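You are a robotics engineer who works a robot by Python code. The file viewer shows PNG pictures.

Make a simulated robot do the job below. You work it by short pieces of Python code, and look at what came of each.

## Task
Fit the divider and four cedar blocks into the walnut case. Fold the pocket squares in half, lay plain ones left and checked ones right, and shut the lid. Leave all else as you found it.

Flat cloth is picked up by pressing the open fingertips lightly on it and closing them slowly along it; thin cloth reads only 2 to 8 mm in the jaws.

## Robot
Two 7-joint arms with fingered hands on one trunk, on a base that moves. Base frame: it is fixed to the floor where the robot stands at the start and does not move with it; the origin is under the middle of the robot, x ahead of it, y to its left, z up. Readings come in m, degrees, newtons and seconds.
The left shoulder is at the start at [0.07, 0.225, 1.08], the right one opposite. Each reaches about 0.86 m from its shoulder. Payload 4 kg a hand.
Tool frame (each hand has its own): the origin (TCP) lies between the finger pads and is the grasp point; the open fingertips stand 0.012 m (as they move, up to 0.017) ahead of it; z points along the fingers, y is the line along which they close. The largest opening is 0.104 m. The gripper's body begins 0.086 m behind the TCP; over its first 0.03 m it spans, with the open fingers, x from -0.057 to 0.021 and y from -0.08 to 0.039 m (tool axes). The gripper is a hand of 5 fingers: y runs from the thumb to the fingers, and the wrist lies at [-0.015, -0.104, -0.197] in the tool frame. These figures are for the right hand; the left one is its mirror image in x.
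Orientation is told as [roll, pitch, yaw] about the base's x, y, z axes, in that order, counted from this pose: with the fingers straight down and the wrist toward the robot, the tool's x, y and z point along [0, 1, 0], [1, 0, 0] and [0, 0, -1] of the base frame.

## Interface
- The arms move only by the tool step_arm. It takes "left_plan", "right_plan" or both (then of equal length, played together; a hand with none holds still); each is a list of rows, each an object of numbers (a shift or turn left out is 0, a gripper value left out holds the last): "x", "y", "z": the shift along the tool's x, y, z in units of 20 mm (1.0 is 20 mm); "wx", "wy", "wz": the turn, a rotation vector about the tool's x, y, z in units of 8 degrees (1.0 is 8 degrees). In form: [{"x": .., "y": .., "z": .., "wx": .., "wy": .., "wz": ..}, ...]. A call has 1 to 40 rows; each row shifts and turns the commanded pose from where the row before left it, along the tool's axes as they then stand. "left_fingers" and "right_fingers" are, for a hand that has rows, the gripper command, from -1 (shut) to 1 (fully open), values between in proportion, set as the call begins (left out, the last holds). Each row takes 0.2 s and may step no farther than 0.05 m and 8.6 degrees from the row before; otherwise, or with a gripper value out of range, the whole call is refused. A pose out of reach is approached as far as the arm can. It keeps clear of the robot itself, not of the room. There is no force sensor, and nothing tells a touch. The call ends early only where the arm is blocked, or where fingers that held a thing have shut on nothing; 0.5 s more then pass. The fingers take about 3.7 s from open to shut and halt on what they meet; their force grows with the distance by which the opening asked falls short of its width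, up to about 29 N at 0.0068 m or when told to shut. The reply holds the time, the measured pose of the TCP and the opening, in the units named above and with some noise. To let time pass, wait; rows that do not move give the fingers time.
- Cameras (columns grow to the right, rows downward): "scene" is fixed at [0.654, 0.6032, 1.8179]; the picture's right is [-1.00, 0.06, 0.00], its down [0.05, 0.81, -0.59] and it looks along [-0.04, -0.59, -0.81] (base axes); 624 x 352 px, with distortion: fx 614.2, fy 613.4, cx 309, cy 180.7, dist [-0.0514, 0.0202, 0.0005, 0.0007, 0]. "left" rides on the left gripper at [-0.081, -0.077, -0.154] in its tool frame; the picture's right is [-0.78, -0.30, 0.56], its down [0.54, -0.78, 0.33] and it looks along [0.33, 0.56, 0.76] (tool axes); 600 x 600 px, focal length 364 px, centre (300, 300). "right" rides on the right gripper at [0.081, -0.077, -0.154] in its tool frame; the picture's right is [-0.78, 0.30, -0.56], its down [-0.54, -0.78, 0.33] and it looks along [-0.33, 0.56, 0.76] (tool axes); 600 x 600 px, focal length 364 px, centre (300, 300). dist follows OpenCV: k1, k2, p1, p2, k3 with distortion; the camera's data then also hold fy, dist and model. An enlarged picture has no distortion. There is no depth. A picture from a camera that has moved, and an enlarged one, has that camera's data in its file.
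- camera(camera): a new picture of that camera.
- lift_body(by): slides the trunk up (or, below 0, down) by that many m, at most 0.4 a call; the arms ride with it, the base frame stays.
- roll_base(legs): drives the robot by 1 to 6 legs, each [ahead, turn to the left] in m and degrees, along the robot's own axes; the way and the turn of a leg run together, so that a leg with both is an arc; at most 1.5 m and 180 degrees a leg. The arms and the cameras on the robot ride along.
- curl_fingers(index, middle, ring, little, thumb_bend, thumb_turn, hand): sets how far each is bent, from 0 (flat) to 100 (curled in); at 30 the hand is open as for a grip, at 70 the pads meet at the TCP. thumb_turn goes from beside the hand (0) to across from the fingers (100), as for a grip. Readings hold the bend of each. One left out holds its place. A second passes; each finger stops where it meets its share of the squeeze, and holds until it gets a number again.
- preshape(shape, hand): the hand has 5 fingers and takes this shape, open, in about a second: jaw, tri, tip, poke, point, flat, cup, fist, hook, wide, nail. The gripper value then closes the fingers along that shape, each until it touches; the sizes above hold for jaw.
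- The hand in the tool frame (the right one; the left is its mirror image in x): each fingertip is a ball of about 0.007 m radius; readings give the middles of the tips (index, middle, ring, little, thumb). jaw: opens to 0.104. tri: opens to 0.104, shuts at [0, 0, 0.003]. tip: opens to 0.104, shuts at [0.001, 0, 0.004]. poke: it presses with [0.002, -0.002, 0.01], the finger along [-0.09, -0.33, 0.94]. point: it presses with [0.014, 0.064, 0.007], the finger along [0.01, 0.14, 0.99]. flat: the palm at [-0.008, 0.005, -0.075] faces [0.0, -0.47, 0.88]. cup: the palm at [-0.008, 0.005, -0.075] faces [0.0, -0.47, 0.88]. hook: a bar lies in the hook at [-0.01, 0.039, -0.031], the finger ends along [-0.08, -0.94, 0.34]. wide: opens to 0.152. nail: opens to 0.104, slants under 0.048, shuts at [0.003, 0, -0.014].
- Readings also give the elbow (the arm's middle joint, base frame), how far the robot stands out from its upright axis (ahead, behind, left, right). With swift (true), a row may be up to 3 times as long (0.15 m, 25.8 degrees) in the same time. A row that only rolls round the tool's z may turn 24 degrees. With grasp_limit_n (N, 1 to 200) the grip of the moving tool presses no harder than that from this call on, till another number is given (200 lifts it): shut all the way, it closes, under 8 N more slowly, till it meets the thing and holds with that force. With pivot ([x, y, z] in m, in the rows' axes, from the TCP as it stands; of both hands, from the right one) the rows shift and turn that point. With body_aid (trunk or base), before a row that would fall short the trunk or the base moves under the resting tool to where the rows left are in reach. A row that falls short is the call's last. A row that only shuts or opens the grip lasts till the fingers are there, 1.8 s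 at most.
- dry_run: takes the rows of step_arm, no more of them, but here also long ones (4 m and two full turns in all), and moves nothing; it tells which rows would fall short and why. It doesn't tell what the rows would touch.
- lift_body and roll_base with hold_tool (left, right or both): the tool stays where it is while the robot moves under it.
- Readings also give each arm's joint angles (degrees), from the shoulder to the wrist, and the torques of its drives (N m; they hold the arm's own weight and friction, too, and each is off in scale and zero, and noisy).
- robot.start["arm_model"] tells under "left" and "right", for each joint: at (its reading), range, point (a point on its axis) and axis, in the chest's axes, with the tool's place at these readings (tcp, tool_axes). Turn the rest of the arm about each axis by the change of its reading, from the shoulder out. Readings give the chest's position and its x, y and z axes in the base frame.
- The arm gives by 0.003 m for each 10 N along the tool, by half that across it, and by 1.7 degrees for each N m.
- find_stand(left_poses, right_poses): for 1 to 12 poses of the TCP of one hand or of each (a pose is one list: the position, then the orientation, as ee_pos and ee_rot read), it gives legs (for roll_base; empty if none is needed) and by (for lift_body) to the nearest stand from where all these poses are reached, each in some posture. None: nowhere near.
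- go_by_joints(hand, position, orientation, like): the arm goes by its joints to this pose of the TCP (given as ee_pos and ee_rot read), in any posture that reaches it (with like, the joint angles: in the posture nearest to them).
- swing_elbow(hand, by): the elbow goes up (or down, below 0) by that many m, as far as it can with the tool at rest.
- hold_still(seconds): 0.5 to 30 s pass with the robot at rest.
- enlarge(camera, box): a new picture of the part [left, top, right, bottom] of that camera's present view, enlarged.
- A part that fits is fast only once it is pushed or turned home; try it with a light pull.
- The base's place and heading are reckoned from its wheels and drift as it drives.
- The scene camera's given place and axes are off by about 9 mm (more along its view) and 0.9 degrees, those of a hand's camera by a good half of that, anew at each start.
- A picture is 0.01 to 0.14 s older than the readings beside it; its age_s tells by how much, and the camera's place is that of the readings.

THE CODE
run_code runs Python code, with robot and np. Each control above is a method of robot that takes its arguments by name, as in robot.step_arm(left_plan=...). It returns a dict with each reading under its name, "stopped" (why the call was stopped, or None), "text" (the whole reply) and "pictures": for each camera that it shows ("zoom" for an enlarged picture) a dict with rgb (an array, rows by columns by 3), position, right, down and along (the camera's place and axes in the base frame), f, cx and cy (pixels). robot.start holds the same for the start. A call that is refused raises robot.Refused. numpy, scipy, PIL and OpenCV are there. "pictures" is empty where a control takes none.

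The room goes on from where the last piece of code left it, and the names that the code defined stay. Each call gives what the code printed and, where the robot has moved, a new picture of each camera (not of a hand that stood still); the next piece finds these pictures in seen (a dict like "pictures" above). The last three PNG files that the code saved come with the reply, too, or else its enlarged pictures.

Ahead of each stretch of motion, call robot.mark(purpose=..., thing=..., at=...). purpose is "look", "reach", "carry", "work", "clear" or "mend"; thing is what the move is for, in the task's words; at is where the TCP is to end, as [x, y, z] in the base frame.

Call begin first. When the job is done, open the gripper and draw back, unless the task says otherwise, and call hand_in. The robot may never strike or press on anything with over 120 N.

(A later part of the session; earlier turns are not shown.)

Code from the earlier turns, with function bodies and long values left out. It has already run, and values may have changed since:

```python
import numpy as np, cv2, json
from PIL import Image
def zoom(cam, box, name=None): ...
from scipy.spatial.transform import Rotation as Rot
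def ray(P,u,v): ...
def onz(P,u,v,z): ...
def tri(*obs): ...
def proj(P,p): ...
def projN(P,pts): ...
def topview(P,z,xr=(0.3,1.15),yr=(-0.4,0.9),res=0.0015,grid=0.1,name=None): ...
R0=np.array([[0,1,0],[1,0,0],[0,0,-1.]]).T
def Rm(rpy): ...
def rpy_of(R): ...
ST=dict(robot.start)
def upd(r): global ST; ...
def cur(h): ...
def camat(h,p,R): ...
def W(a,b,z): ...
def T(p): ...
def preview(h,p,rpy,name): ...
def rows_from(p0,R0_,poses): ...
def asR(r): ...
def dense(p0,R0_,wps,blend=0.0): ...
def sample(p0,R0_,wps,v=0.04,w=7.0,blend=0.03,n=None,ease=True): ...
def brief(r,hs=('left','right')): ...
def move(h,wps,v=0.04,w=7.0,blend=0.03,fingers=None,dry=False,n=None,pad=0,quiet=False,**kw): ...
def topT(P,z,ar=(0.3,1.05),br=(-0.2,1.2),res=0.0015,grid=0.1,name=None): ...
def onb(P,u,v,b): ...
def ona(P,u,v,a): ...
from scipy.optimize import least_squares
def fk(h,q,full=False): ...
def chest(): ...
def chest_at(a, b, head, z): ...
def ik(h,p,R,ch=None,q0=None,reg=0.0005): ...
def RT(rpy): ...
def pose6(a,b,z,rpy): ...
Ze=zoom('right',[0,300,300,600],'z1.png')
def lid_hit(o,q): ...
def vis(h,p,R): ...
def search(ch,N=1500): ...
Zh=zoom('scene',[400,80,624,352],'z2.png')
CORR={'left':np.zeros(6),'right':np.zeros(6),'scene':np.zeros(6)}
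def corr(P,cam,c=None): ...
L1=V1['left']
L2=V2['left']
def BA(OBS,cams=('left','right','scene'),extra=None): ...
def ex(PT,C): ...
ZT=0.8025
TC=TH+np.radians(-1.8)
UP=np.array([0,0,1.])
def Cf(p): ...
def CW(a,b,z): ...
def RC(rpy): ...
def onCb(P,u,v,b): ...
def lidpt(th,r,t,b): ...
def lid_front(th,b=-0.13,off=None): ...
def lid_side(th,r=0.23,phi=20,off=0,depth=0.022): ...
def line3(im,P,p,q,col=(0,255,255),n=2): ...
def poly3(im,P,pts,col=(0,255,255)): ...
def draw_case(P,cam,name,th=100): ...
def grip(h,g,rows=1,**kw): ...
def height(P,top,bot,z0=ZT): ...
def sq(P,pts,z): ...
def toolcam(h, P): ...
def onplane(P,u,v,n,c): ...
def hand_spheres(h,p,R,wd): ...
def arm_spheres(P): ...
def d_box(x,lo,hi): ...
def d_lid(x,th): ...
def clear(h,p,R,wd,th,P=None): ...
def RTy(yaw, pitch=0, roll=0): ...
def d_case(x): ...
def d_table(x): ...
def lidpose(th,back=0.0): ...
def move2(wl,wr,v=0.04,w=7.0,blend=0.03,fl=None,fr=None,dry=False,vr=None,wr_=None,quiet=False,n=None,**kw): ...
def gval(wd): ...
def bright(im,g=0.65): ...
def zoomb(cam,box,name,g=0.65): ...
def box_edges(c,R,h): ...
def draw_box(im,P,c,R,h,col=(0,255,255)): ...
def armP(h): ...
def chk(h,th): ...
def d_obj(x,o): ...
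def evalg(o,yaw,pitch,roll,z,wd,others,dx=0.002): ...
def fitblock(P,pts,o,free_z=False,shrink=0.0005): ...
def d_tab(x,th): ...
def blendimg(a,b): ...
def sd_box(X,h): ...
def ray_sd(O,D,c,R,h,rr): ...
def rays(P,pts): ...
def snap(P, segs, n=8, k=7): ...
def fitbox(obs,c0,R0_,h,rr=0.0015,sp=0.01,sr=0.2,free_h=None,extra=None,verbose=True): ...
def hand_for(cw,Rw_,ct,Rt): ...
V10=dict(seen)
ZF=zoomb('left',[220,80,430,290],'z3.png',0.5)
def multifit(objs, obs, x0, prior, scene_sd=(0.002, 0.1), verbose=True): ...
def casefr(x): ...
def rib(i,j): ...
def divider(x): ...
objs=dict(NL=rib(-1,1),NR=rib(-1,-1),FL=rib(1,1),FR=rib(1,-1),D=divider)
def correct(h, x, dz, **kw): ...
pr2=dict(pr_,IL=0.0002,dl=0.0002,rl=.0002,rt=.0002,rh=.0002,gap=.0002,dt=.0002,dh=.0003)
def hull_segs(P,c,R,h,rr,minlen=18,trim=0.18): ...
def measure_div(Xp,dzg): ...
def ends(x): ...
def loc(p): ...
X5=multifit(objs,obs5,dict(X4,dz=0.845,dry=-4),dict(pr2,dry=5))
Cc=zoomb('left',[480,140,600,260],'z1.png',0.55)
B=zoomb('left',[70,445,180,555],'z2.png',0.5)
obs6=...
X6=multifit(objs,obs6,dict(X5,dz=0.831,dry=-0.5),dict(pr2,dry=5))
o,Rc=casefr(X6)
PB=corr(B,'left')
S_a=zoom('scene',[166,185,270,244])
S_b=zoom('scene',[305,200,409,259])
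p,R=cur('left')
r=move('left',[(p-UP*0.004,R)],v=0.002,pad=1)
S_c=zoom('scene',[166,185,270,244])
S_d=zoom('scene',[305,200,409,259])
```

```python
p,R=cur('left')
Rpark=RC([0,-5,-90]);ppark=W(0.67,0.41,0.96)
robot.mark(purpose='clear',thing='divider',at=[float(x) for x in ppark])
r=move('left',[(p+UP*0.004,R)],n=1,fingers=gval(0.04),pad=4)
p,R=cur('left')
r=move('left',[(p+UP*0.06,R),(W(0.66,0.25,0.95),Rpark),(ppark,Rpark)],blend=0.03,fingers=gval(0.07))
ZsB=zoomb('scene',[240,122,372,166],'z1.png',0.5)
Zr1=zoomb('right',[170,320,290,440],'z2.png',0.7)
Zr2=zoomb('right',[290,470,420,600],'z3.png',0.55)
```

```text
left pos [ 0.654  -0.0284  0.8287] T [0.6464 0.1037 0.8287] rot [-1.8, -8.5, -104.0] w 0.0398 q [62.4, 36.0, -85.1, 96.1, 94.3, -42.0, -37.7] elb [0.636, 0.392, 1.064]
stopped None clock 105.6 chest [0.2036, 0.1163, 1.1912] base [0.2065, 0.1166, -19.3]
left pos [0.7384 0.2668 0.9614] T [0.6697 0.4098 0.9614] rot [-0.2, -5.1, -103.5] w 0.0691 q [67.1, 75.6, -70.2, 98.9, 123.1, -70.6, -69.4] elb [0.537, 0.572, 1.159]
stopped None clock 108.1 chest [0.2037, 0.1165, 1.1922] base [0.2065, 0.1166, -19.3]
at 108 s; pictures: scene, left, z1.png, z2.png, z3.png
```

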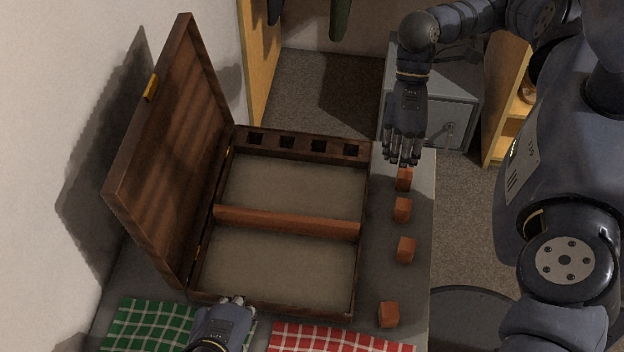

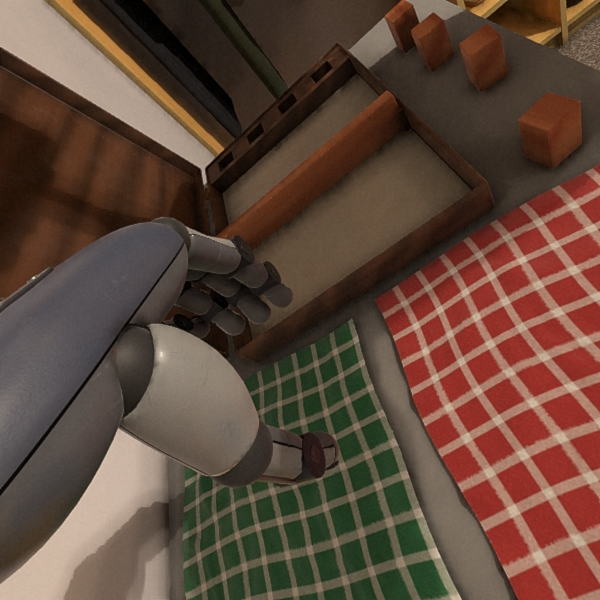

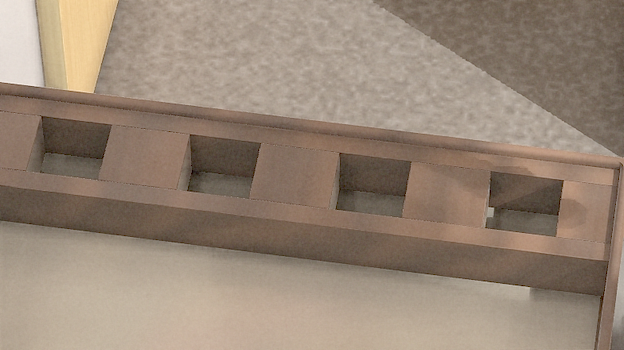

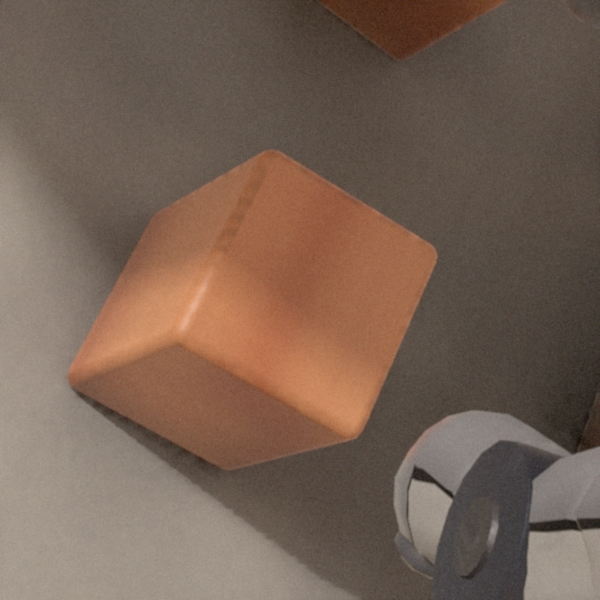

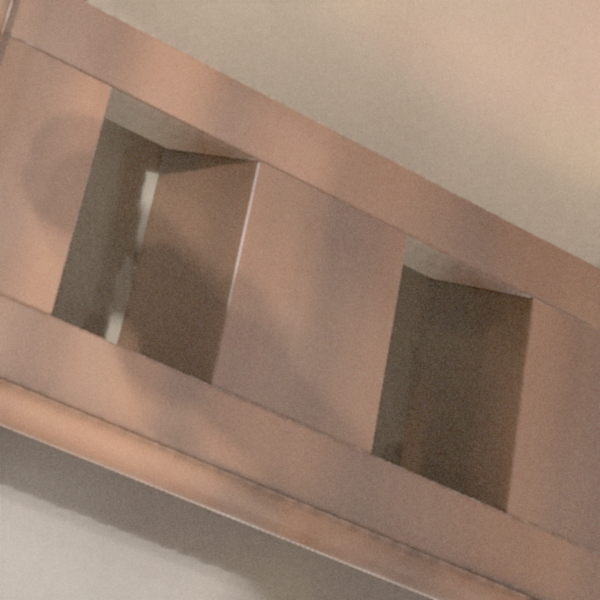

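```python
Zr3=zoomb('right',[235,265,345,465],'z1.png',0.6)
Q=toolcam('right',Zr3);print([np.round(proj(Q,t)) for t in ST['right_fingertips']],Zr3['f'])
Zs3=zoomb('scene',[360,150,464,262],'z2.png',0.6)
Zl3=zoomb('left',[205,45,345,185],'z3.png',0.5)
```

```text
[array([320., 157.]), array([385., 206.]), array([461., 236.]), array([558., 247.]), array([242., 480.])] 1092.2
at 108 s; pictures: z1.png, z2.png, z3.png
```

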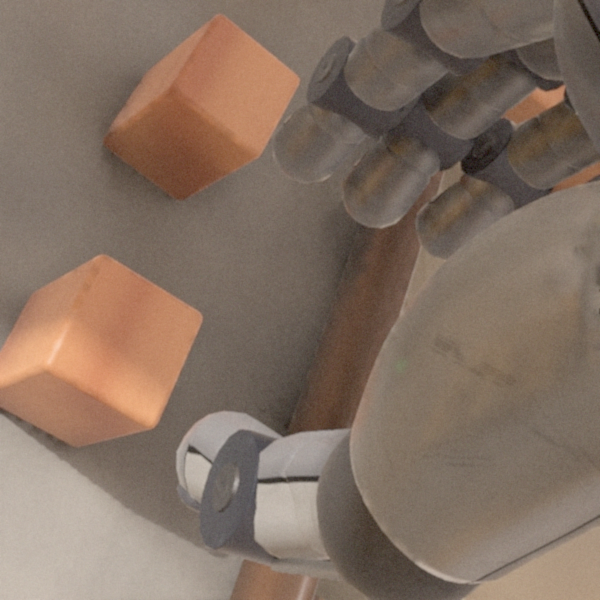

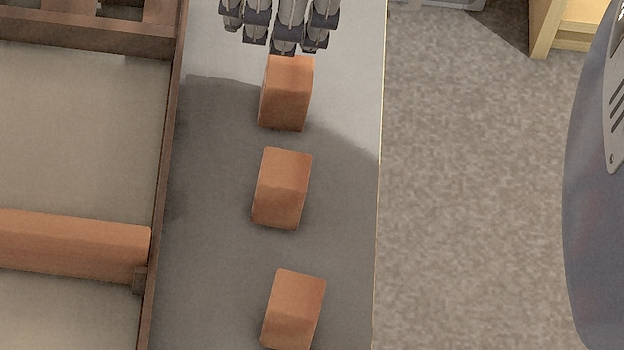

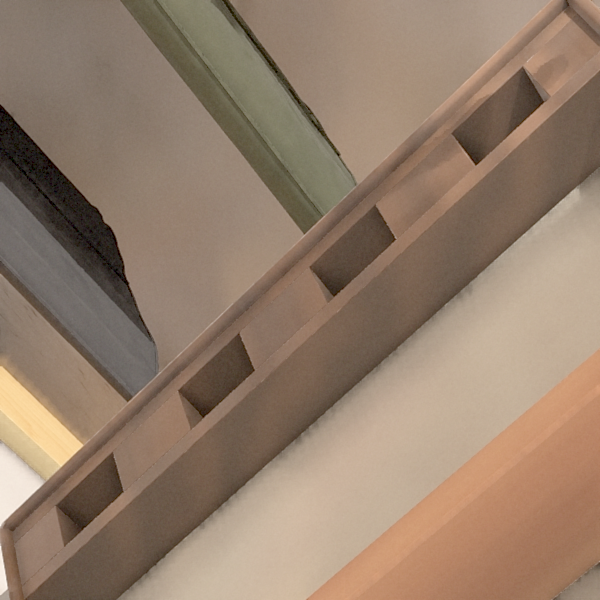

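```python
def sockpt(x,i,sa,sb):
    R=Rot.from_euler('z',TC+np.radians(x['yaw'])).as_matrix()
    return CW(x['a'],x['b'],x['z'])+R@np.array([(i-1.5)*x['pitch']+sa*x['wa']/2,sb*x['wb']/2,0])
N,F,Lf,Rg=-1,1,1,-1
SO=[('right',Zr2,0,N,Lf,112,88),('right',Zr2,0,F,Lf,260,162),('right',Zr2,0,F,Rg,211,383),('right',Zr2,0,N,Rg,51,314),
('right',Zr2,1,N,Lf,407,237),('right',Zr2,1,F,Lf,533,297),('right',Zr2,1,F,Rg,507,511),('right',Zr2,1,N,Rg,371,452),
('scene',ZsB,0,F,Rg,490,171),('scene',ZsB,0,N,Rg,563,180),('scene',ZsB,0,N,Lf,556,236),('scene',ZsB,0,F,Lf,484,228),
('scene',ZsB,1,F,Rg,339,153),('scene',ZsB,1,N,Rg,412,161),('scene',ZsB,1,N,Lf,403,217),('scene',ZsB,1,F,Lf,330,208),
('scene',ZsB,2,F,Rg,190,135),('scene',ZsB,2,N,Rg,261,143),('scene',ZsB,2,N,Lf,249,199),('scene',ZsB,2,F,Lf,176,190),
('scene',ZsB,3,F,Rg,41,116),('scene',ZsB,3,N,Rg,112,125),('scene',ZsB,3,N,Lf,98,180),('scene',ZsB,3,F,Lf,26,171),
('left',ZF,0,N,Rg,432,132),('left',ZF,0,F,Rg,344,202),('left',ZF,0,F,Lf,378,247),('left',ZF,0,N,Lf,469,174),
('left',ZF,1,N,Rg,256,275),('left',ZF,1,F,Rg,180,338),('left',ZF,1,N,Lf,280,323),('left',ZF,2,N,Rg,102,402),('left',ZF,2,F,Rg,35,456),('left',ZF,2,N,Lf,114,454),
('left',Zl3,0,N,Rg,524,67),('left',Zl3,0,F,Rg,452,133),('left',Zl3,0,F,Lf,476,165),('left',Zl3,0,N,Lf,550,97),
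('left',Zl3,1,N,Rg,376,205),('left',Zl3,1,F,Rg,310,266),('left',Zl3,1,N,Lf,396,238),('left',Zl3,2,N,Rg,240,334),('left',Zl3,2,F,Rg,178,391),('left',Zl3,2,N,Lf,255,370),
('left',Zl3,3,N,Rg,113,453),('left',Zl3,3,F,Rg,56,505),('left',Zl3,3,N,Lf,123,490)]
pr,Rr_=cur('right')
tipobs=[(pr+Rr_@np.array(ST['right_fingertips'][i]),uv) for i,uv in((0,(309,147)),(1,(379,191)),(2,(453,222)),(4,(216,450)))]
# far points seen by the right and the left camera alike
far=[[('right',V10['right'],302,126),('left',L2,486,238)],[('right',V10['right'],351,52),('left',L2,345,386),('left',L1,372,472)],[('right',V10['right'],14,515),('scene',Zh,367,96),('right',Ze,150,357)]]
keys=['a','b','z','yaw','pitch','wa','wb'];v0=np.array([-0.147,-0.193,0.8355,0.1,0.0675,0.032,0.032])
fp0=np.concatenate([tri(*[(corr(P,c),u,v) for c,P,u,v in f])[0] for f in far])
def resS(z):
    x=dict(zip(keys,z[:7]));Cx=dict(left=CORR['left'],right=z[7:13],scene=z[13:19]);out=[]
    for cam,P,i,sa,sb,u,v in SO: out+=list((proj(corr(P,cam,Cx[cam]),sockpt(x,i,sa,sb))-[u,v])/1.5)
    for p,uv in tipobs: out+=list((proj(corr(Zr3,'right',Cx['right']),p)-uv)/4)
    for j,f in enumerate(far):
        for c,P,u,v in f: out+=list((proj(corr(P,c,Cx[c]),z[19+3*j:22+3*j])-[u,v])/(2.5*max(1,P['f']/500)))
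        out.append((z[21+3*j]-ZT)/0.002)
    out+=list(z[7:10]/0.003)+list(z[10:13]/np.radians(0.4))+list((z[13:16]-CORR['scene'][:3])/0.005)+list((z[16:19]-CORR['scene'][3:])/np.radians(0.4))+[(x['z']-0.8355)/0.001]
    return np.array(out)
s=least_squares(resS,np.r_[v0,CORR['right'],CORR['scene'],fp0],loss='soft_l1',x_scale=0.01)
XS=dict(zip(keys,s.x[:7]));print(XS);print('right',s.x[7:10],np.degrees(s.x[10:13]),'scene',s.x[13:16],np.degrees(s.x[16:19]))
e=s.fun;n=len(SO)*2
for c in('right','scene','left'): print(c,np.sqrt(np.mean([e[2*i:2*i+2]**2 for i,o in enumerate(SO) if o[0]==c]))*1.5)
print((e[n:n+8]*4).round(1),e[n+8:].round(1))
```

```text
{'a': np.float64(-0.14812499808113336), 'b': np.float64(-0.19399079308847406), 'z': np.float64(0.8331003065108865), 'yaw': np.float64(0.8251445903616285), 'pitch': np.float64(0.06738939790470337), 'wa': np.float64(0.032095026450587386), 'wb': np.float64(0.03148926319882491)}
right [ 0.004   0.0013 -0.0027] [-0.0099  0.312  -0.5121] scene [-0.0053 -0.0024  0.0035] [0.1371 0.3489 0.0964]
right 0.8208829978819651
scene 0.6838065763174255
left 2.1003629669851893
[ 2.2 -1.8 -3.3  4.9 -0.8  5.3 10.1 16.8] [-0.6 -0.  -0.4 -0.2  0.1 -0.4  0.  -0.2  0.1  0.2 -0.1  0.1  0.2  0.7  0.1 -1.9 -0.8 -0.2 -0.2  1.3  0.4 -0.9 -0.   0.8 -1.3 -0.  -0.2  1.1 -0.3
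  0.4 -0.4 -2.4]
at 108 s; pictures: none, as the robot has not moved
```

```python
tipobs[3]=(tipobs[3][0],(230,464))
s=least_squares(resS,s.x,loss='soft_l1',x_scale=0.01)
XS=dict(zip(keys,s.x[:7]));print({k:round(float(v),4) for k,v in XS.items()});print('right',s.x[7:10],np.degrees(s.x[10:13]),(s.fun[n:n+8]*4).round(1))
CORR['right']=s.x[7:13].copy();CORR['scene']=s.x[13:19].copy()
Zl4=zoom('left',[375,0,600,180]);Zr4=zoom('right',[170,120,370,320]);Zs4=zoom('scene',[330,225,450,335])
def blk(x): return W(x['a'],x['b'],x['z0']+x['h']/2),RTy(x['yaw']),np.array([x['w'],x['w'],x['h']])/2,0.0015
def track(P,cam,box,k=8,n=4,ok=None):
    sg=hull_segs(corr(P,cam),*box,minlen=12)
    pts=snap(P,sg,n,k)
    return pts if ok is None else np.array([p for p in pts if ok(p)])
def fit_standing(x,views,show=True,pri={}):
    prior=dict(dict(a=.005,b=.005,yaw=6,z0=.001,h=.0004,w=.0002),**pri)
    for k in(14,7,4):
        obs=[('B',c,P,track(P,c,blk(x),k=max(3,k*P['f']/1500 if c!='scene' else k*0.6),ok=ok),sg) for c,P,sg,ok in views]
        x=multifit(dict(B=blk),obs,dict(x,z0=ZT),prior,scene_sd=(0.001,0.01),verbose=(k==4))
    return x,obs
def showobs(obs,names=('z1.png','z2.png','z3.png')):
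    seenP=[]
    for o in obs:
        if not any(o[2] is q for q in seenP): seenP.append(o[2])
    for P,nm in zip(seenP,names):
        im=bright(P['rgb'],0.7).copy()
        for o in obs:
            if o[2] is P:
                for u,v in o[3]: cv2.circle(im,(int(round(u)),int(round(v))),2,(0,255,0),-1)
        Image.fromarray(im).save(nm)
BA_,oA=fit_standing(dict(a=0.432,b=-0.030,yaw=0,z0=ZT,h=0.045,w=0.030),[('right',Zr1,1.5e-4,None)],pri=dict(h=.001,w=.001))
BB_,oB=fit_standing(dict(a=0.433,b=0.046,yaw=-7,z0=ZT,h=0.045,w=0.030),[('right',Zr3,2e-4,None),('scene',Zs3,4e-4,None)],pri=dict(h=.001,w=.001))
BC_,oC=fit_standing(dict(a=0.420,b=0.135,yaw=-10,z0=ZT,h=0.045,w=0.030),[('right',Zr4,3e-4,None),('scene',Zs4,4e-4,None),('left',Zl4,4e-4,None)],pri=dict(h=.001,w=.001))
BD_,oD=fit_standing(dict(a=0.4466,b=0.265,yaw=11,z0=ZT,h=0.045,w=0.030),[('right',Zr4,4e-4,None),('scene',Zs4,4e-4,None),('left',Zl4,3e-4,None)],pri=dict(h=.001,w=.001))
showobs(oA+[oC[0],oD[0],oC[2],oD[2]])
```

```text
{'a': -0.1481, 'b': -0.1943, 'z': 0.8329, 'yaw': 0.767, 'pitch': 0.0675, 'wa': 0.0322, 'wb': 0.0315}
right [ 0.0033  0.0012 -0.0028] [-0.0446  0.4165 -0.4985] [ 4.1 -1.7 -1.5  4.9  0.9  5.2 -1.1  2.8]
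  B rms mm 0.05;
  scene shift [0. 0. 0.] [0. 0. 0.]
{'a': (0.4324, 0.0003), 'b': (-0.0314, 0.0003), 'yaw': (-1.5836, 0.3039), 'z0': (0.8025, 0.001), 'h': (0.0449, 0.0004), 'w': (0.0293, 0.0001)}
  B rms mm 0.21;
  scene shift [ 0.0006 -0.0005 -0.0001] [ 0.0002  0.0003 -0.    ]
{'a': (0.4322, 0.0002), 'b': (0.0434, 0.0005), 'yaw': (-5.3932, 0.4159), 'z0': (0.8013, 0.0008), 'h': (0.0452, 0.0003), 'w': (0.0294, 0.0002)}
  B rms mm 0.52;
  scene shift [ 0.0006 -0.0003  0.    ] [ 0.0001 -0.0001  0.    ]
{'a': (0.4214, 0.0001), 'b': (0.1311, 0.0002), 'yaw': (-9.5228, 0.4615), 'z0': (0.8007, 0.0002), 'h': (0.0452, 0.0003), 'w': (0.0296, 0.0001)}
  B rms mm 0.51;
  scene shift [ 0.0005  0.0012 -0.    ] [ 0.0003 -0.0002 -0.0004]
{'a': (0.4448, 0.0001), 'b': (0.2646, 0.0002), 'yaw': (10.4559, 0.6947), 'z0': (0.7985, 0.0003), 'h': (0.0465, 0.0004), 'w': (0.0296, 0.0002)}
at 108 s; pictures: z1.png, z2.png, z3.png
```

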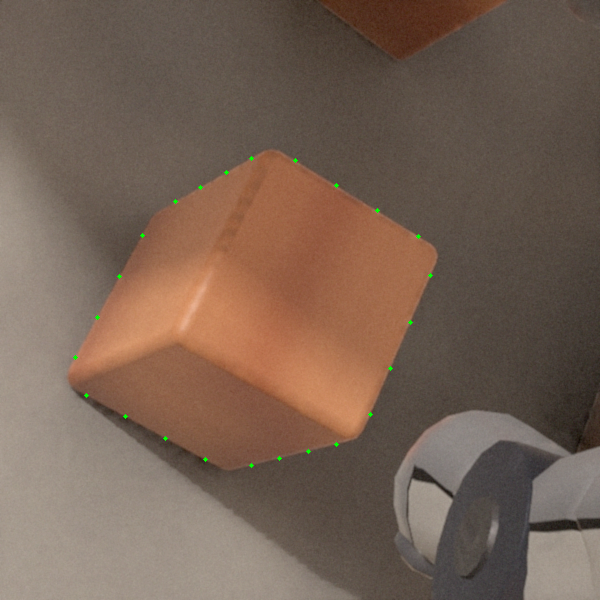

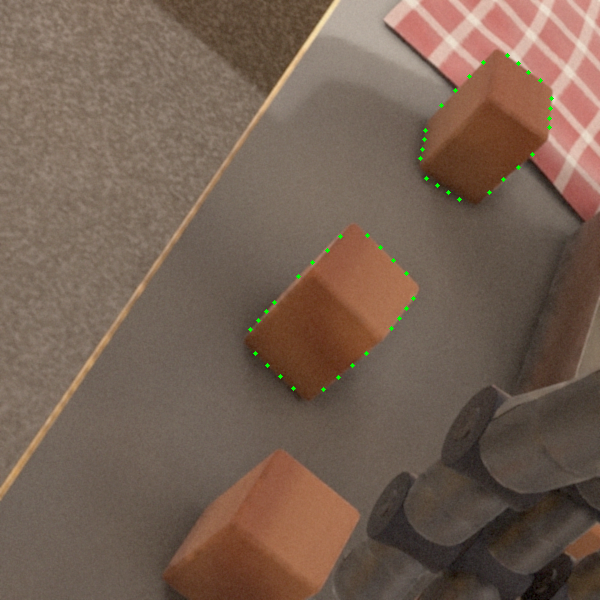

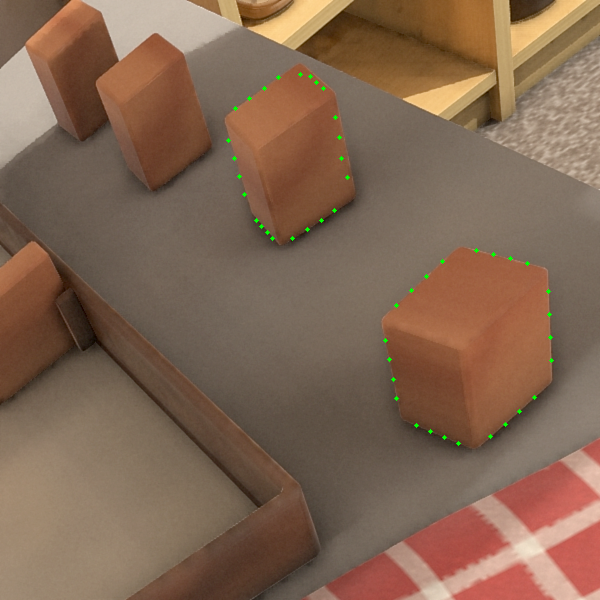

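```python
HB=np.array([0.01475,0.01475,0.0225])
def grasp_pose(B,z=0.8425,yaw=None):
    R=RTy(90+B['yaw'] if yaw is None else yaw);p=W(B['a'],B['b'],z)+R[:,0]*0.0025;return p,R
def sock_c(i,x=None): return sockpt(XS if x is None else x,i,0,0)
RSOCK=RC([0,0,90.5])
def over_socket(i,ct,Rt,gap):
    c=sock_c(i).copy();c[2]=0.8345+gap+0.0225
    return hand_for(c,RSOCK,ct,Rt)
pg,Rg_=grasp_pose(BA_)
robot.mark(purpose='reach',thing='cedar block',at=[float(x) for x in pg])
r=move('right',[(pg+UP*0.03,Rg_),(pg,Rg_)],v=0.02,blend=0.012)
r=grip('right',-1,grasp_limit_n=12);brief(r,('right',));print(r['right_fingertips'])
p,R=cur('right');ct=R.T@(W(BA_['a'],BA_['b'],ZT+0.0225)-p);Rt=R.T@RTy(90+BA_['yaw'])
ph,Rh=over_socket(0,ct,Rt,0.008)
robot.mark(purpose='carry',thing='cedar block',at=[float(x) for x in ph-UP*0.036])
assert r['right_gripper_width']>0.02
r=move('right',[(p+UP*0.058,R),(ph+UP*0.018,Rh),(ph,Rh)],v=0.028,blend=0.015)
Zh1=zoom('right',[225,305,365,445]);Image.fromarray(bright(Zh1['rgb'],0.55)).save('z1.png')
Zh2=zoomb('scene',[300,115,404,174],'z2.png',0.55)
Zh3=zoomb('left',[270,10,370,110],'z3.png',0.55)
```

```text
right pos [ 0.4144 -0.1174  0.8422] T [ 0.4295 -0.0317  0.8422] rot [0.2, 0.3, 77.2] w 0.0458 q [6.9, 56.0, -32.0, 135.5, 75.7, -72.3, -44.3] elb [0.145, -0.385, 1.002]
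stopped None clock 109.5 chest [0.2037, 0.1165, 1.1922] base [0.2065, 0.1166, -19.3]
right pos [ 0.4144 -0.1175  0.8423] T [ 0.4296 -0.0318  0.8423] rot [0.2, 0.3, 77.2] w 0.0263 q [6.9, 56.0, -31.9, 135.5, 75.7, -72.3, -44.3] elb [0.145, -0.385, 1.002]
stopped None clock 111.1 chest [0.2036, 0.1165, 1.1922] base [0.2065, 0.1166, -19.3]
[[0.0066, 0.0187, 0.004], [-0.0109, 0.0187, 0.0039], [-0.0265, 0.0127, -0.0007], [-0.0432, 0.015, -0.0119], [0.0007, -0.0211, 0.0021]]
right pos [ 0.5127 -0.1931  0.8819] T [ 0.5411 -0.0861  0.8819] rot [0.2, 0.2, 77.2] w 0.026 q [26.1, 50.7, -30.4, 115.7, 88.8, -84.1, -53.2] elb [0.218, -0.391, 1.005]
stopped None clock 113.2 chest [0.2034, 0.1164, 1.1922] base [0.2065, 0.1166, -19.3]
at 113 s; pictures: scene, right, z1.png, z2.png, z3.png
```

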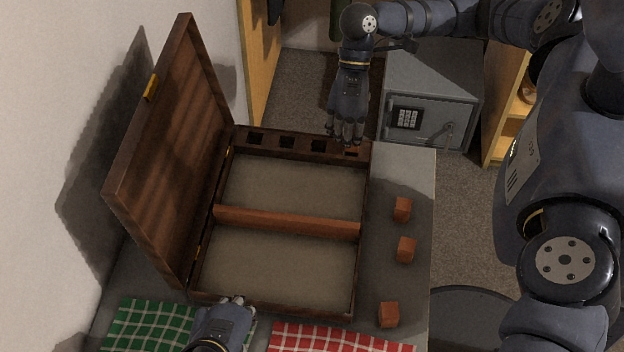

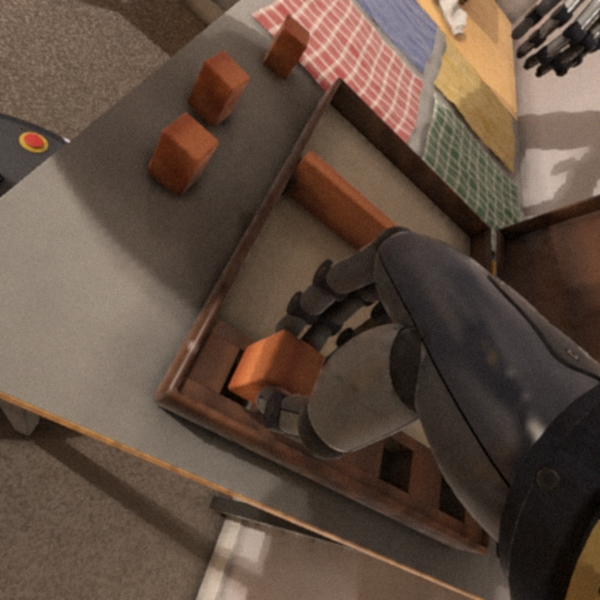

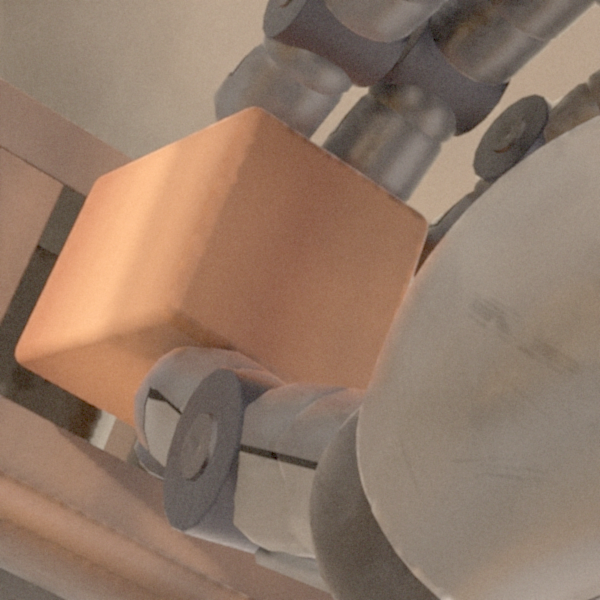

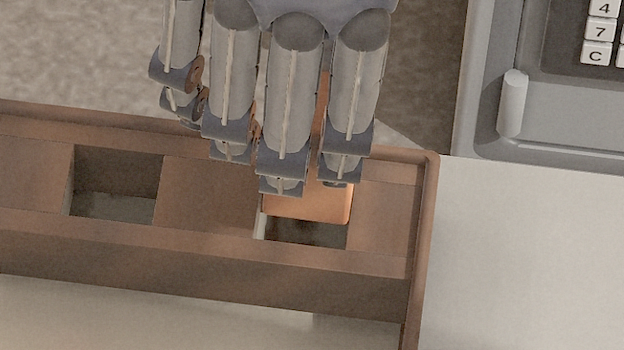

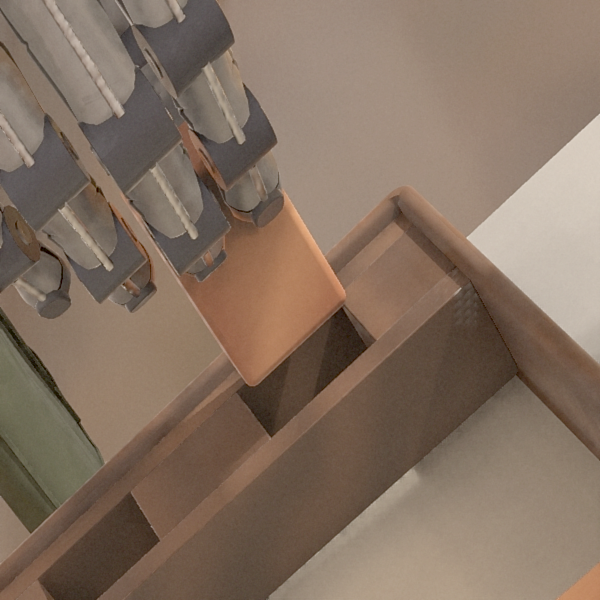

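```python
def fit_insert(i,views,c0,R0b,verbose=True):
    # views: (cam,P,block_segs,{(sock,edge):[segs]},sigma)
    pre=[]
    for cam,P,bs,ss,sg in views:
        Q=corr(P,cam);Pb=dict(P,rgb=bright(P['rgb'],0.6));k=4 if cam!='scene' else 3
        bp=snap(Pb,bs,4,k);e=[]
        for (j,ed),segs in ss.items():
            O,D=rays(Q,snap(Pb,segs,3,3));e.append((j,ed,O,D))
        pre.append((cam,rays(Q,bp),e,sg))
    cams=[c for c in dict.fromkeys(v[0] for v in views) if c!='right']
    s0=sock_c(i)
    def un(z):
        Rs=Rot.from_euler('z',TC+np.radians(0.6+z[9]*0.3)).as_matrix()
        return c0+z[:3]*1e-3,R0b@Rot.from_rotvec(z[3:6],degrees=True).as_matrix(),s0+z[6:9]*1e-3,Rs
    def res(z):
        c,R,sc,Rs=un(z);out=[]
        for cam,(O,D),e,sg in pre:
            sh=np.zeros(3) if cam=='right' else z[10+3*cams.index(cam):13+3*cams.index(cam)]*1e-3
            out.append(ray_sd(O+sh,D,c,R,HB,0.0015)/sg)
            for j,ed,Oe,De in e:
                X=Oe+sh;X=X+De*((sc[2]-X[:,2])/De[:,2])[:,None];l=(X-sc)@Rs;l[:,0]-=(j-i)*0.0675
                ax,sn,w={'N':(0,-1,0.0320),'F':(0,1,0.0320),'L':(1,1,0.0318),'R':(1,-1,0.0318)}[ed]
                fs=np.sqrt(De[:,2]**2/(De[:,2]**2+(De@Rs[:,ax])**2))
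                out.append((l[:,ax]-sn*w/2)*fs/sg)
        out+=[z[:3]/3,z[3:6]/4,z[6:9]/3,z[9:10],z[10:]/3]
        return np.concatenate(out)
    n=10+3*len(cams)
    s=least_squares(res,np.zeros(n),loss='soft_l1',jac=lambda z:np.array([(res(z+d)-res(z-d))/2e-2 for d in np.eye(n)*1e-2]).T,max_nfev=40)
    c,R,sc,Rs=un(s.x);bot=c+R@np.array([0,0,0.0225]);off=Rs.T@(bot-sc)
    Rtar=Rs@Rot.from_euler('z',90,degrees=True).as_matrix()@R0
    rv=Rs.T@Rot.from_matrix(R@Rtar.T).as_rotvec(degrees=True)
    if verbose: print('bottom offset mm',(off*1e3).round(2),'tilt/yaw deg',rv.round(2),'rms',np.sqrt(np.mean(s.fun**2)).round(2),'max',np.abs(s.fun).max().round(1),'sock shift',s.x[6:10].round(1),'cam shifts',s.x[10:].round(1),'block shift',s.x[:3].round(1))
    return dict(c=c,R=R,sc=sc,Rs=Rs,Rtar=Rtar,off=off,rv=rv)
def held():
    p,R=cur('right');return p+R@ct,R@Rt
views=[('right',Zh1,[((103,176),(243,110)),((268,112),(415,208)),((92,188),(19,342)),((24,365),(128,423)),((426,232),(417,265))],
   {(0,'N'):[((62,190),(5,311))],(0,'L'):[((68,187),(84,196)),((5,149),(58,182))],(0,'R'):[((5,398),(93,445))],(0,'F'):[((115,420),(105,445))]},1.5e-4),
 ('scene',Zh2,[((352,192),(349,214)),((341,224),(274,216))],{(0,'L'):[((268,240),(340,248))],(0,'N'):[((347,229),(345,245))],(0,'F'):[((257,210),(253,234))],(1,'R'):[((78,145),(160,155))],(1,'N'):[((163,160),(152,220))],(1,'L'):[((70,216),(148,225))]},2.5e-4),
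 ('left',Zh3,[((289,200),(342,288)),((339,309),(262,379)),((241,377),(187,288))],{(0,'L'):[((363,351),(278,430))],(0,'F'):[((240,396),(268,432))],(1,'N'):[((134,496),(157,535))],(1,'R'):[((126,496),(44,574))],(1,'L'):[((155,545),(102,594))]},2.5e-4)]
FI=fit_insert(0,views,*held())
fit_insert(0,views[:1],*held());fit_insert(0,views[:2],*held());fit_insert(0,views[::2],*held());
```

```text
bottom offset mm [-1.27  0.07 10.64] tilt/yaw deg [ 1.88 -0.1  -0.66] rms 10.37 max 60.9 sock shift [ 0.4 -1.  -2.2 -1. ] cam shifts [-0.1 -3.5 -4.9 -0.6 -5.9 -4.7] block shift [-0.4 -1.2 -0.8]
bottom offset mm [ -6.44 -13.74  45.45] tilt/yaw deg [ 2.08 -0.01 10.61] rms 8.7 max 37.5 sock shift [ 10.7   9.3 -36.9 -37.5] cam shifts [] block shift [-0.4 -1.3 -0.6]
bottom offset mm [-1.18  0.04 10.98] tilt/yaw deg [ 1.99 -0.05 -0.17] rms 12.01 max 59.6 sock shift [ 0.4 -0.9 -2.5 -1.3] cam shifts [-0.2 -3.8 -5.6] block shift [-0.3 -1.2 -0.8]
bottom offset mm [-1.19  0.17 10.57] tilt/yaw deg [ 1.92 -0.14 -0.56] rms 12.11 max 60.5 sock shift [ 0.4 -1.  -2.2 -1.5] cam shifts [-0.8 -6.7 -5. ] block shift [-0.4 -1.2 -0.8]
at 113 s; pictures: none, as the robot has not moved
```

```python
del views[0][3][(0,'F')]
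FI=fit_insert(0,views,*held())
fit_insert(0,views[:2],*held());fit_insert(0,views[::2],*held());
def overlay(views,FI,i):
    for k,(cam,P,bs,ss,sg) in enumerate(views):
        im=bright(P['rgb'],0.55).copy();Q=corr(P,cam)
        draw_box(im,Q,FI['c'],FI['R'],HB)
        for j in range(4): poly3(im,Q,[FI['sc']+FI['Rs']@np.array([(j-i)*0.0675+a*.016,b*.016,0]) for a,b in[(-1,-1),(-1,1),(1,1),(1,-1)]],(0,255,0))
        Image.fromarray(im).save('z%d.png'%(k+1))
overlay(views,FI,0)
```

```text
bottom offset mm [-1.34  0.13 10.48] tilt/yaw deg [ 2.15 -0.37 -0.82] rms 0.71 max 1.9 sock shift [ 0.3 -1.2 -1.6 -0.4] cam shifts [-0.2 -3.3 -3.9 -0.4 -5.1 -3.6] block shift [-0.7 -1.4 -0.3]
bottom offset mm [-1.29  0.13 10.7 ] tilt/yaw deg [ 2.29 -0.39 -0.45] rms 0.65 max 2.0 sock shift [ 0.3 -1.1 -1.7 -0.4] cam shifts [-0.2 -3.4 -4.1] block shift [-0.7 -1.5 -0.2]
bottom offset mm [-1.3   0.22 10.35] tilt/yaw deg [ 2.21 -0.41 -0.9 ] rms 0.71 max 1.9 sock shift [ 0.3 -1.2 -1.4 -0.3] cam shifts [-0.6 -5.6 -3.7] block shift [-0.7 -1.4 -0.3]
at 113 s; pictures: z1.png, z2.png, z3.png
```

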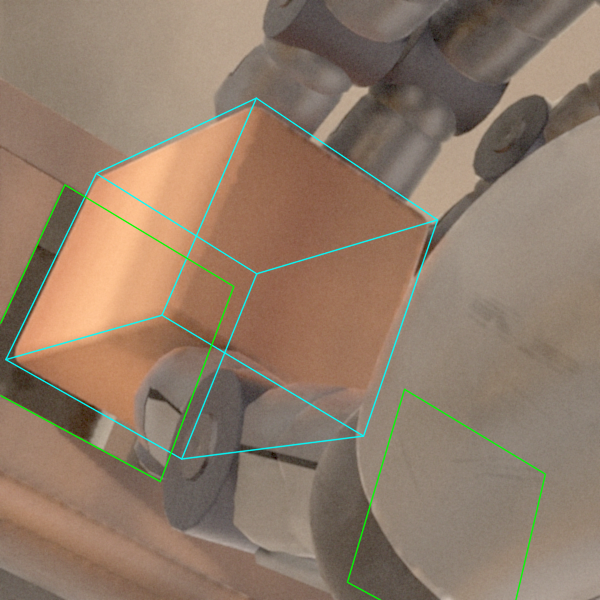

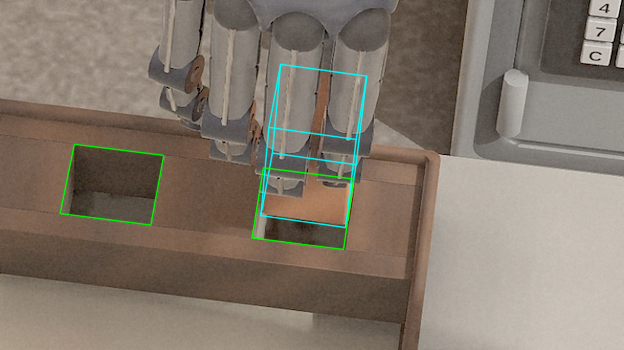

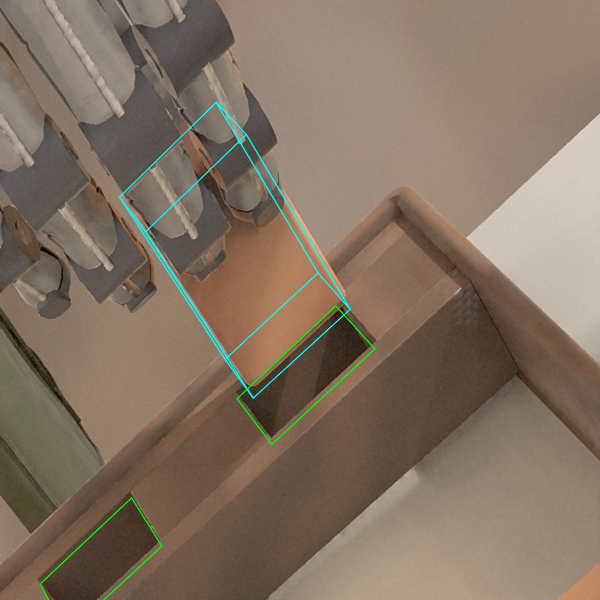

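```python
def insert_pose(FI,gap):
    p,R=cur('right');bot=FI['c']+FI['R']@np.array([0,0,0.0225]);dR=FI['Rtar']@FI['R'].T
    return FI['sc']+UP*gap+dR@(p-bot),dR@R
pa,Ra=insert_pose(FI,0.004);pb,Rb_=insert_pose(FI,-0.008);PEND=insert_pose(FI,-0.030)
robot.mark(purpose='work',thing='cedar block',at=[float(x) for x in PEND[0]])
p,R=cur('right')
rows=rows_from(p,R,[((p+pa)/2+(pa-p)*[0.3,0.3,0],Ra),(pa,Ra),(pa-UP*0.002,Ra),(pa-UP*0.005,Ra),(pa-UP*0.008,Ra),(pb,Ra)])
r=upd(robot.step_arm(right_plan=rows));brief(r,('right',));print(T(pb),r['right_fingertips'])
Zh1b=zoom('right',[225,305,365,445]);Image.fromarray(blendimg(bright(Zh1['rgb']),bright(Zh1b['rgb']))).save('z1.png')
Zh3b=zoomb('left',[270,10,370,110],'z3.png',0.55)
```

```text
right pos [ 0.5149 -0.1919  0.8633] T [ 0.543  -0.0844  0.8633] rot [0.4, 2.3, 78.3] w 0.026 q [26.4, 49.3, -32.9, 114.3, 85.6, -84.3, -54.2] elb [0.223, -0.386, 1.0]
stopped None clock 114.8 chest [0.2036, 0.1164, 1.1922] base [0.2065, 0.1166, -19.3]
[ 0.5427 -0.0848  0.8634] [[0.0066, 0.0187, 0.004], [-0.0109, 0.0187, 0.0039], [-0.0265, 0.0127, -0.0007], [-0.0432, 0.0139, -0.012], [-0.0006, -0.0216, 0.0023]]
at 115 s; pictures: scene, right, z1.png, z3.png
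```

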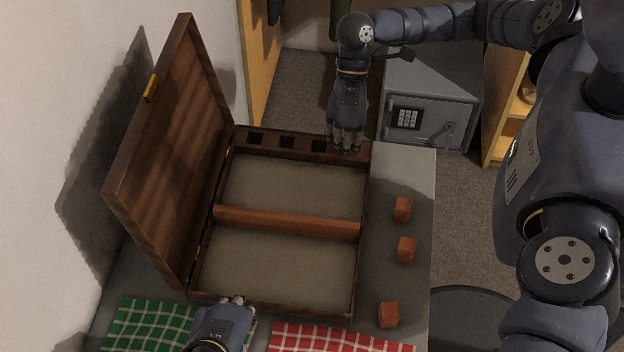

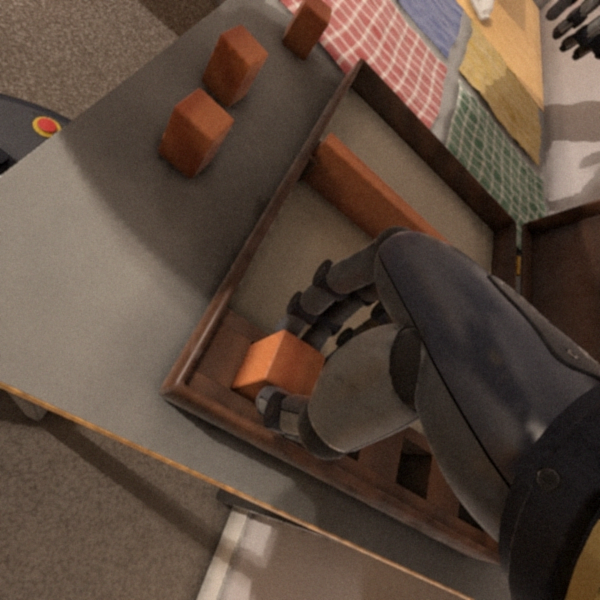

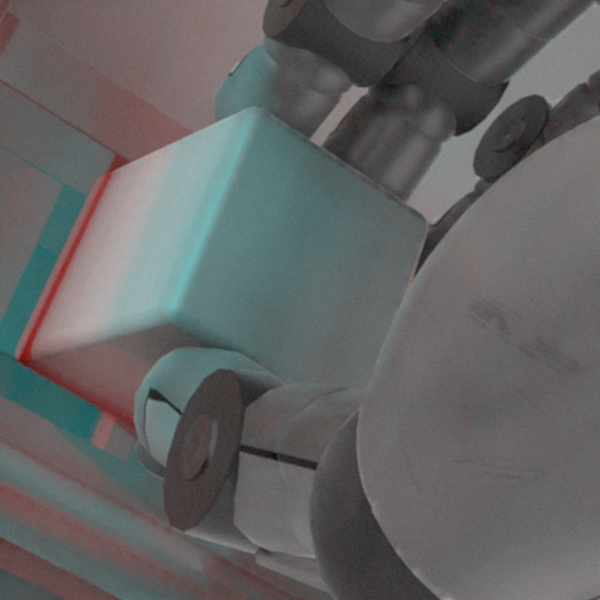

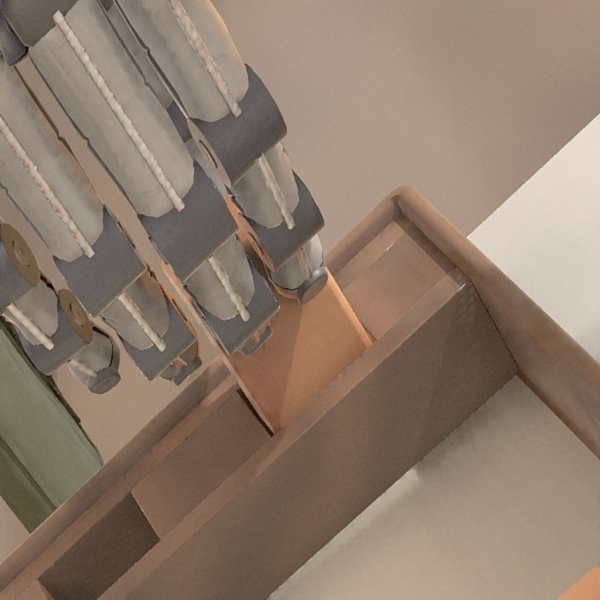

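```python
p,R=cur('right')
r=move('right',[(p-UP*0.0205,R)],v=0.006);print(r['right_joint torques'],r['right_fingertips'])
Zh1c=zoom('right',[225,305,365,445]);Image.fromarray(blendimg(bright(Zh1b['rgb']),bright(Zh1c['rgb']))).save('z1.png')
Zh3c=zoom('left',[270,10,370,110])
pg,Rg_=grasp_pose(BB_)
robot.mark(purpose='clear',thing='cedar block',at=[float(x) for x in p+UP*0.03])
r=grip('right',gval(0.043))
p,R=cur('right')
robot.mark(purpose='reach',thing='cedar block',at=[float(x) for x in pg])
r=move('right',[(p+UP*0.045,R),(pg+UP*0.06,Rg_),(pg+UP*0.035,Rg_)],v=0.032,blend=0.02)
Zh3d=zoom('left',[270,10,370,110]);Image.fromarray(np.hstack([bright(Zh3c['rgb'],.55),bright(Zh3d['rgb'],.55)])).save('z2.png')
Zg1=zoom('right',[190,300,330,440]);im=bright(Zg1['rgb']);draw_box(im,corr(Zg1,'right'),*blk(dict(BB_,z0=ZT))[:3]);Image.fromarray(im).save('z3.png')
```

```text
right pos [ 0.5151 -0.1922  0.8457] T [ 0.5432 -0.0847  0.8457] rot [0.3, 2.2, 78.2] w 0.025 q [24.8, 48.9, -33.7, 112.9, 84.2, -82.6, -56.3] elb [0.219, -0.383, 0.995]
stopped None clock 116.0 chest [0.2034, 0.1166, 1.1923] base [0.2065, 0.1166, -19.3]
[8.85, 5.74, 4.88, 2.06, 0.37, 0.13, -0.05] [[0.0076, 0.0182, 0.005], [-0.0109, 0.0187, 0.0039], [-0.0265, 0.0127, -0.0007], [-0.0432, 0.0139, -0.012], [0.0007, -0.0215, 0.003]]
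right pos [ 0.4292 -0.0456  0.8765] T [0.4296 0.0416 0.8765] rot [0.1, 0.3, 73.0] w 0.043 q [17.9, 43.2, -42.2, 141.6, 63.9, -80.6, -22.7] elb [0.21, -0.353, 0.958]
stopped None clock 120.1 chest [0.2036, 0.116, 1.1911] base [0.2065, 0.1166, -19.3]
at 120 s; pictures: scene, right, z1.png, z2.png, z3.png
```

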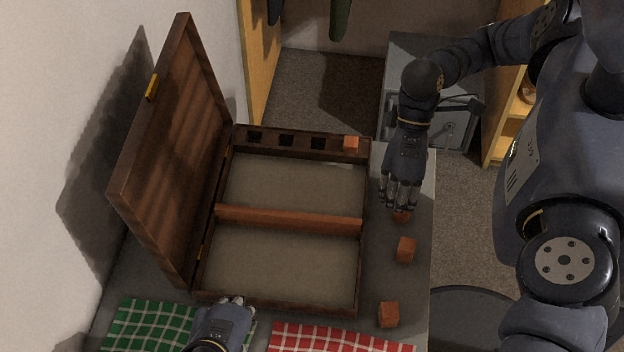

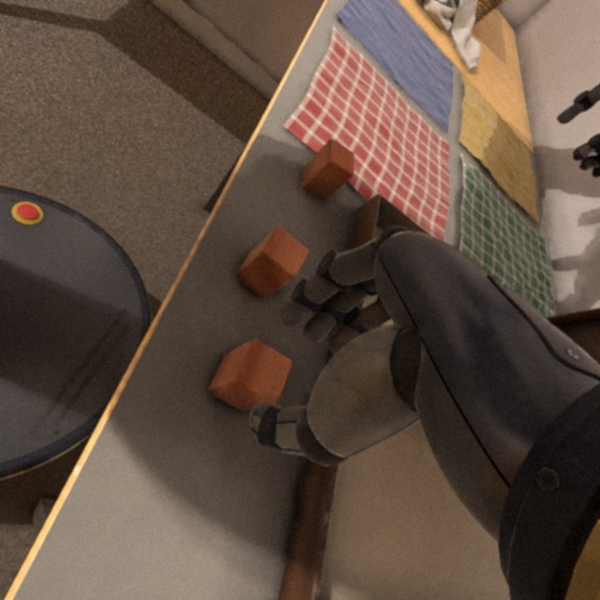

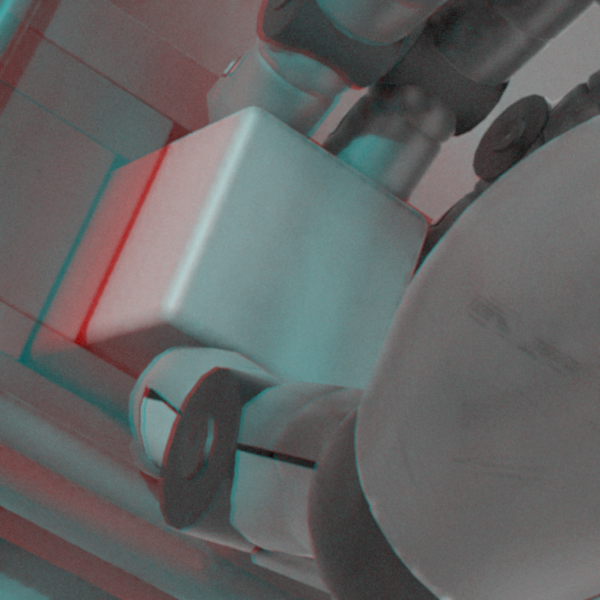

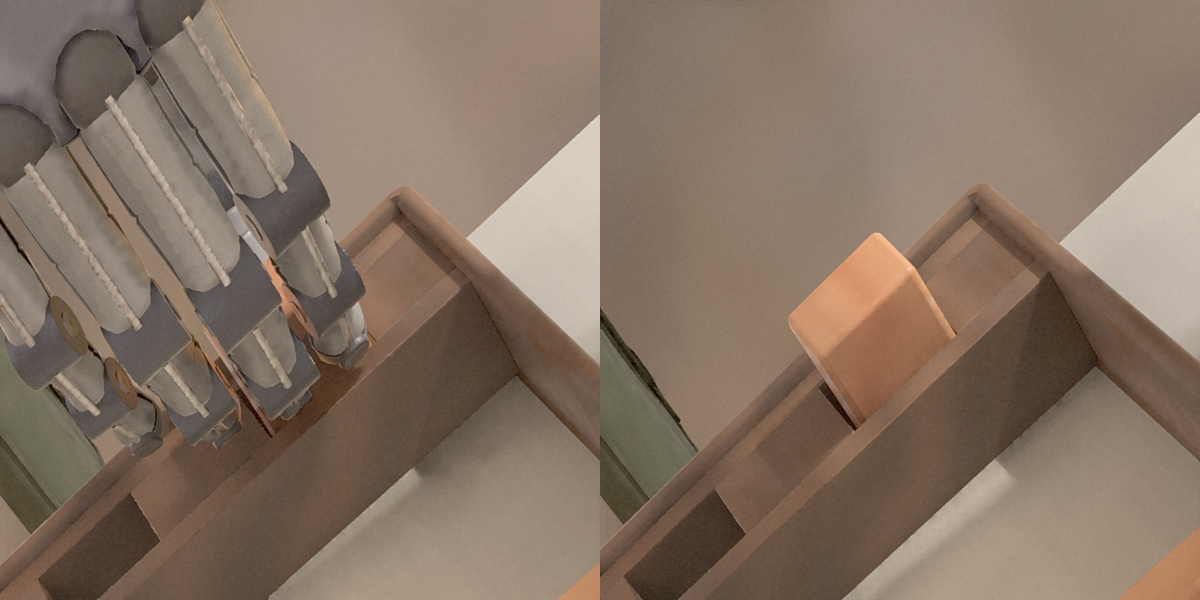

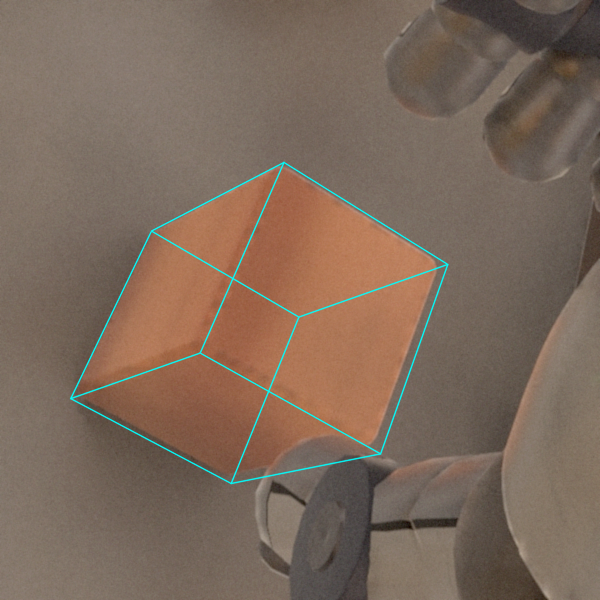

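```python
ZsC=zoomb('scene',[240,122,372,166],'z1.png',0.5)
Zl5=zoomb('left',[205,45,345,185],'z2.png',0.5)
Zs5=zoomb('scene',[185,190,385,330],'z3.png',0.55)
```

```text
at 120 s; pictures: z1.png, z2.png, z3.png
```

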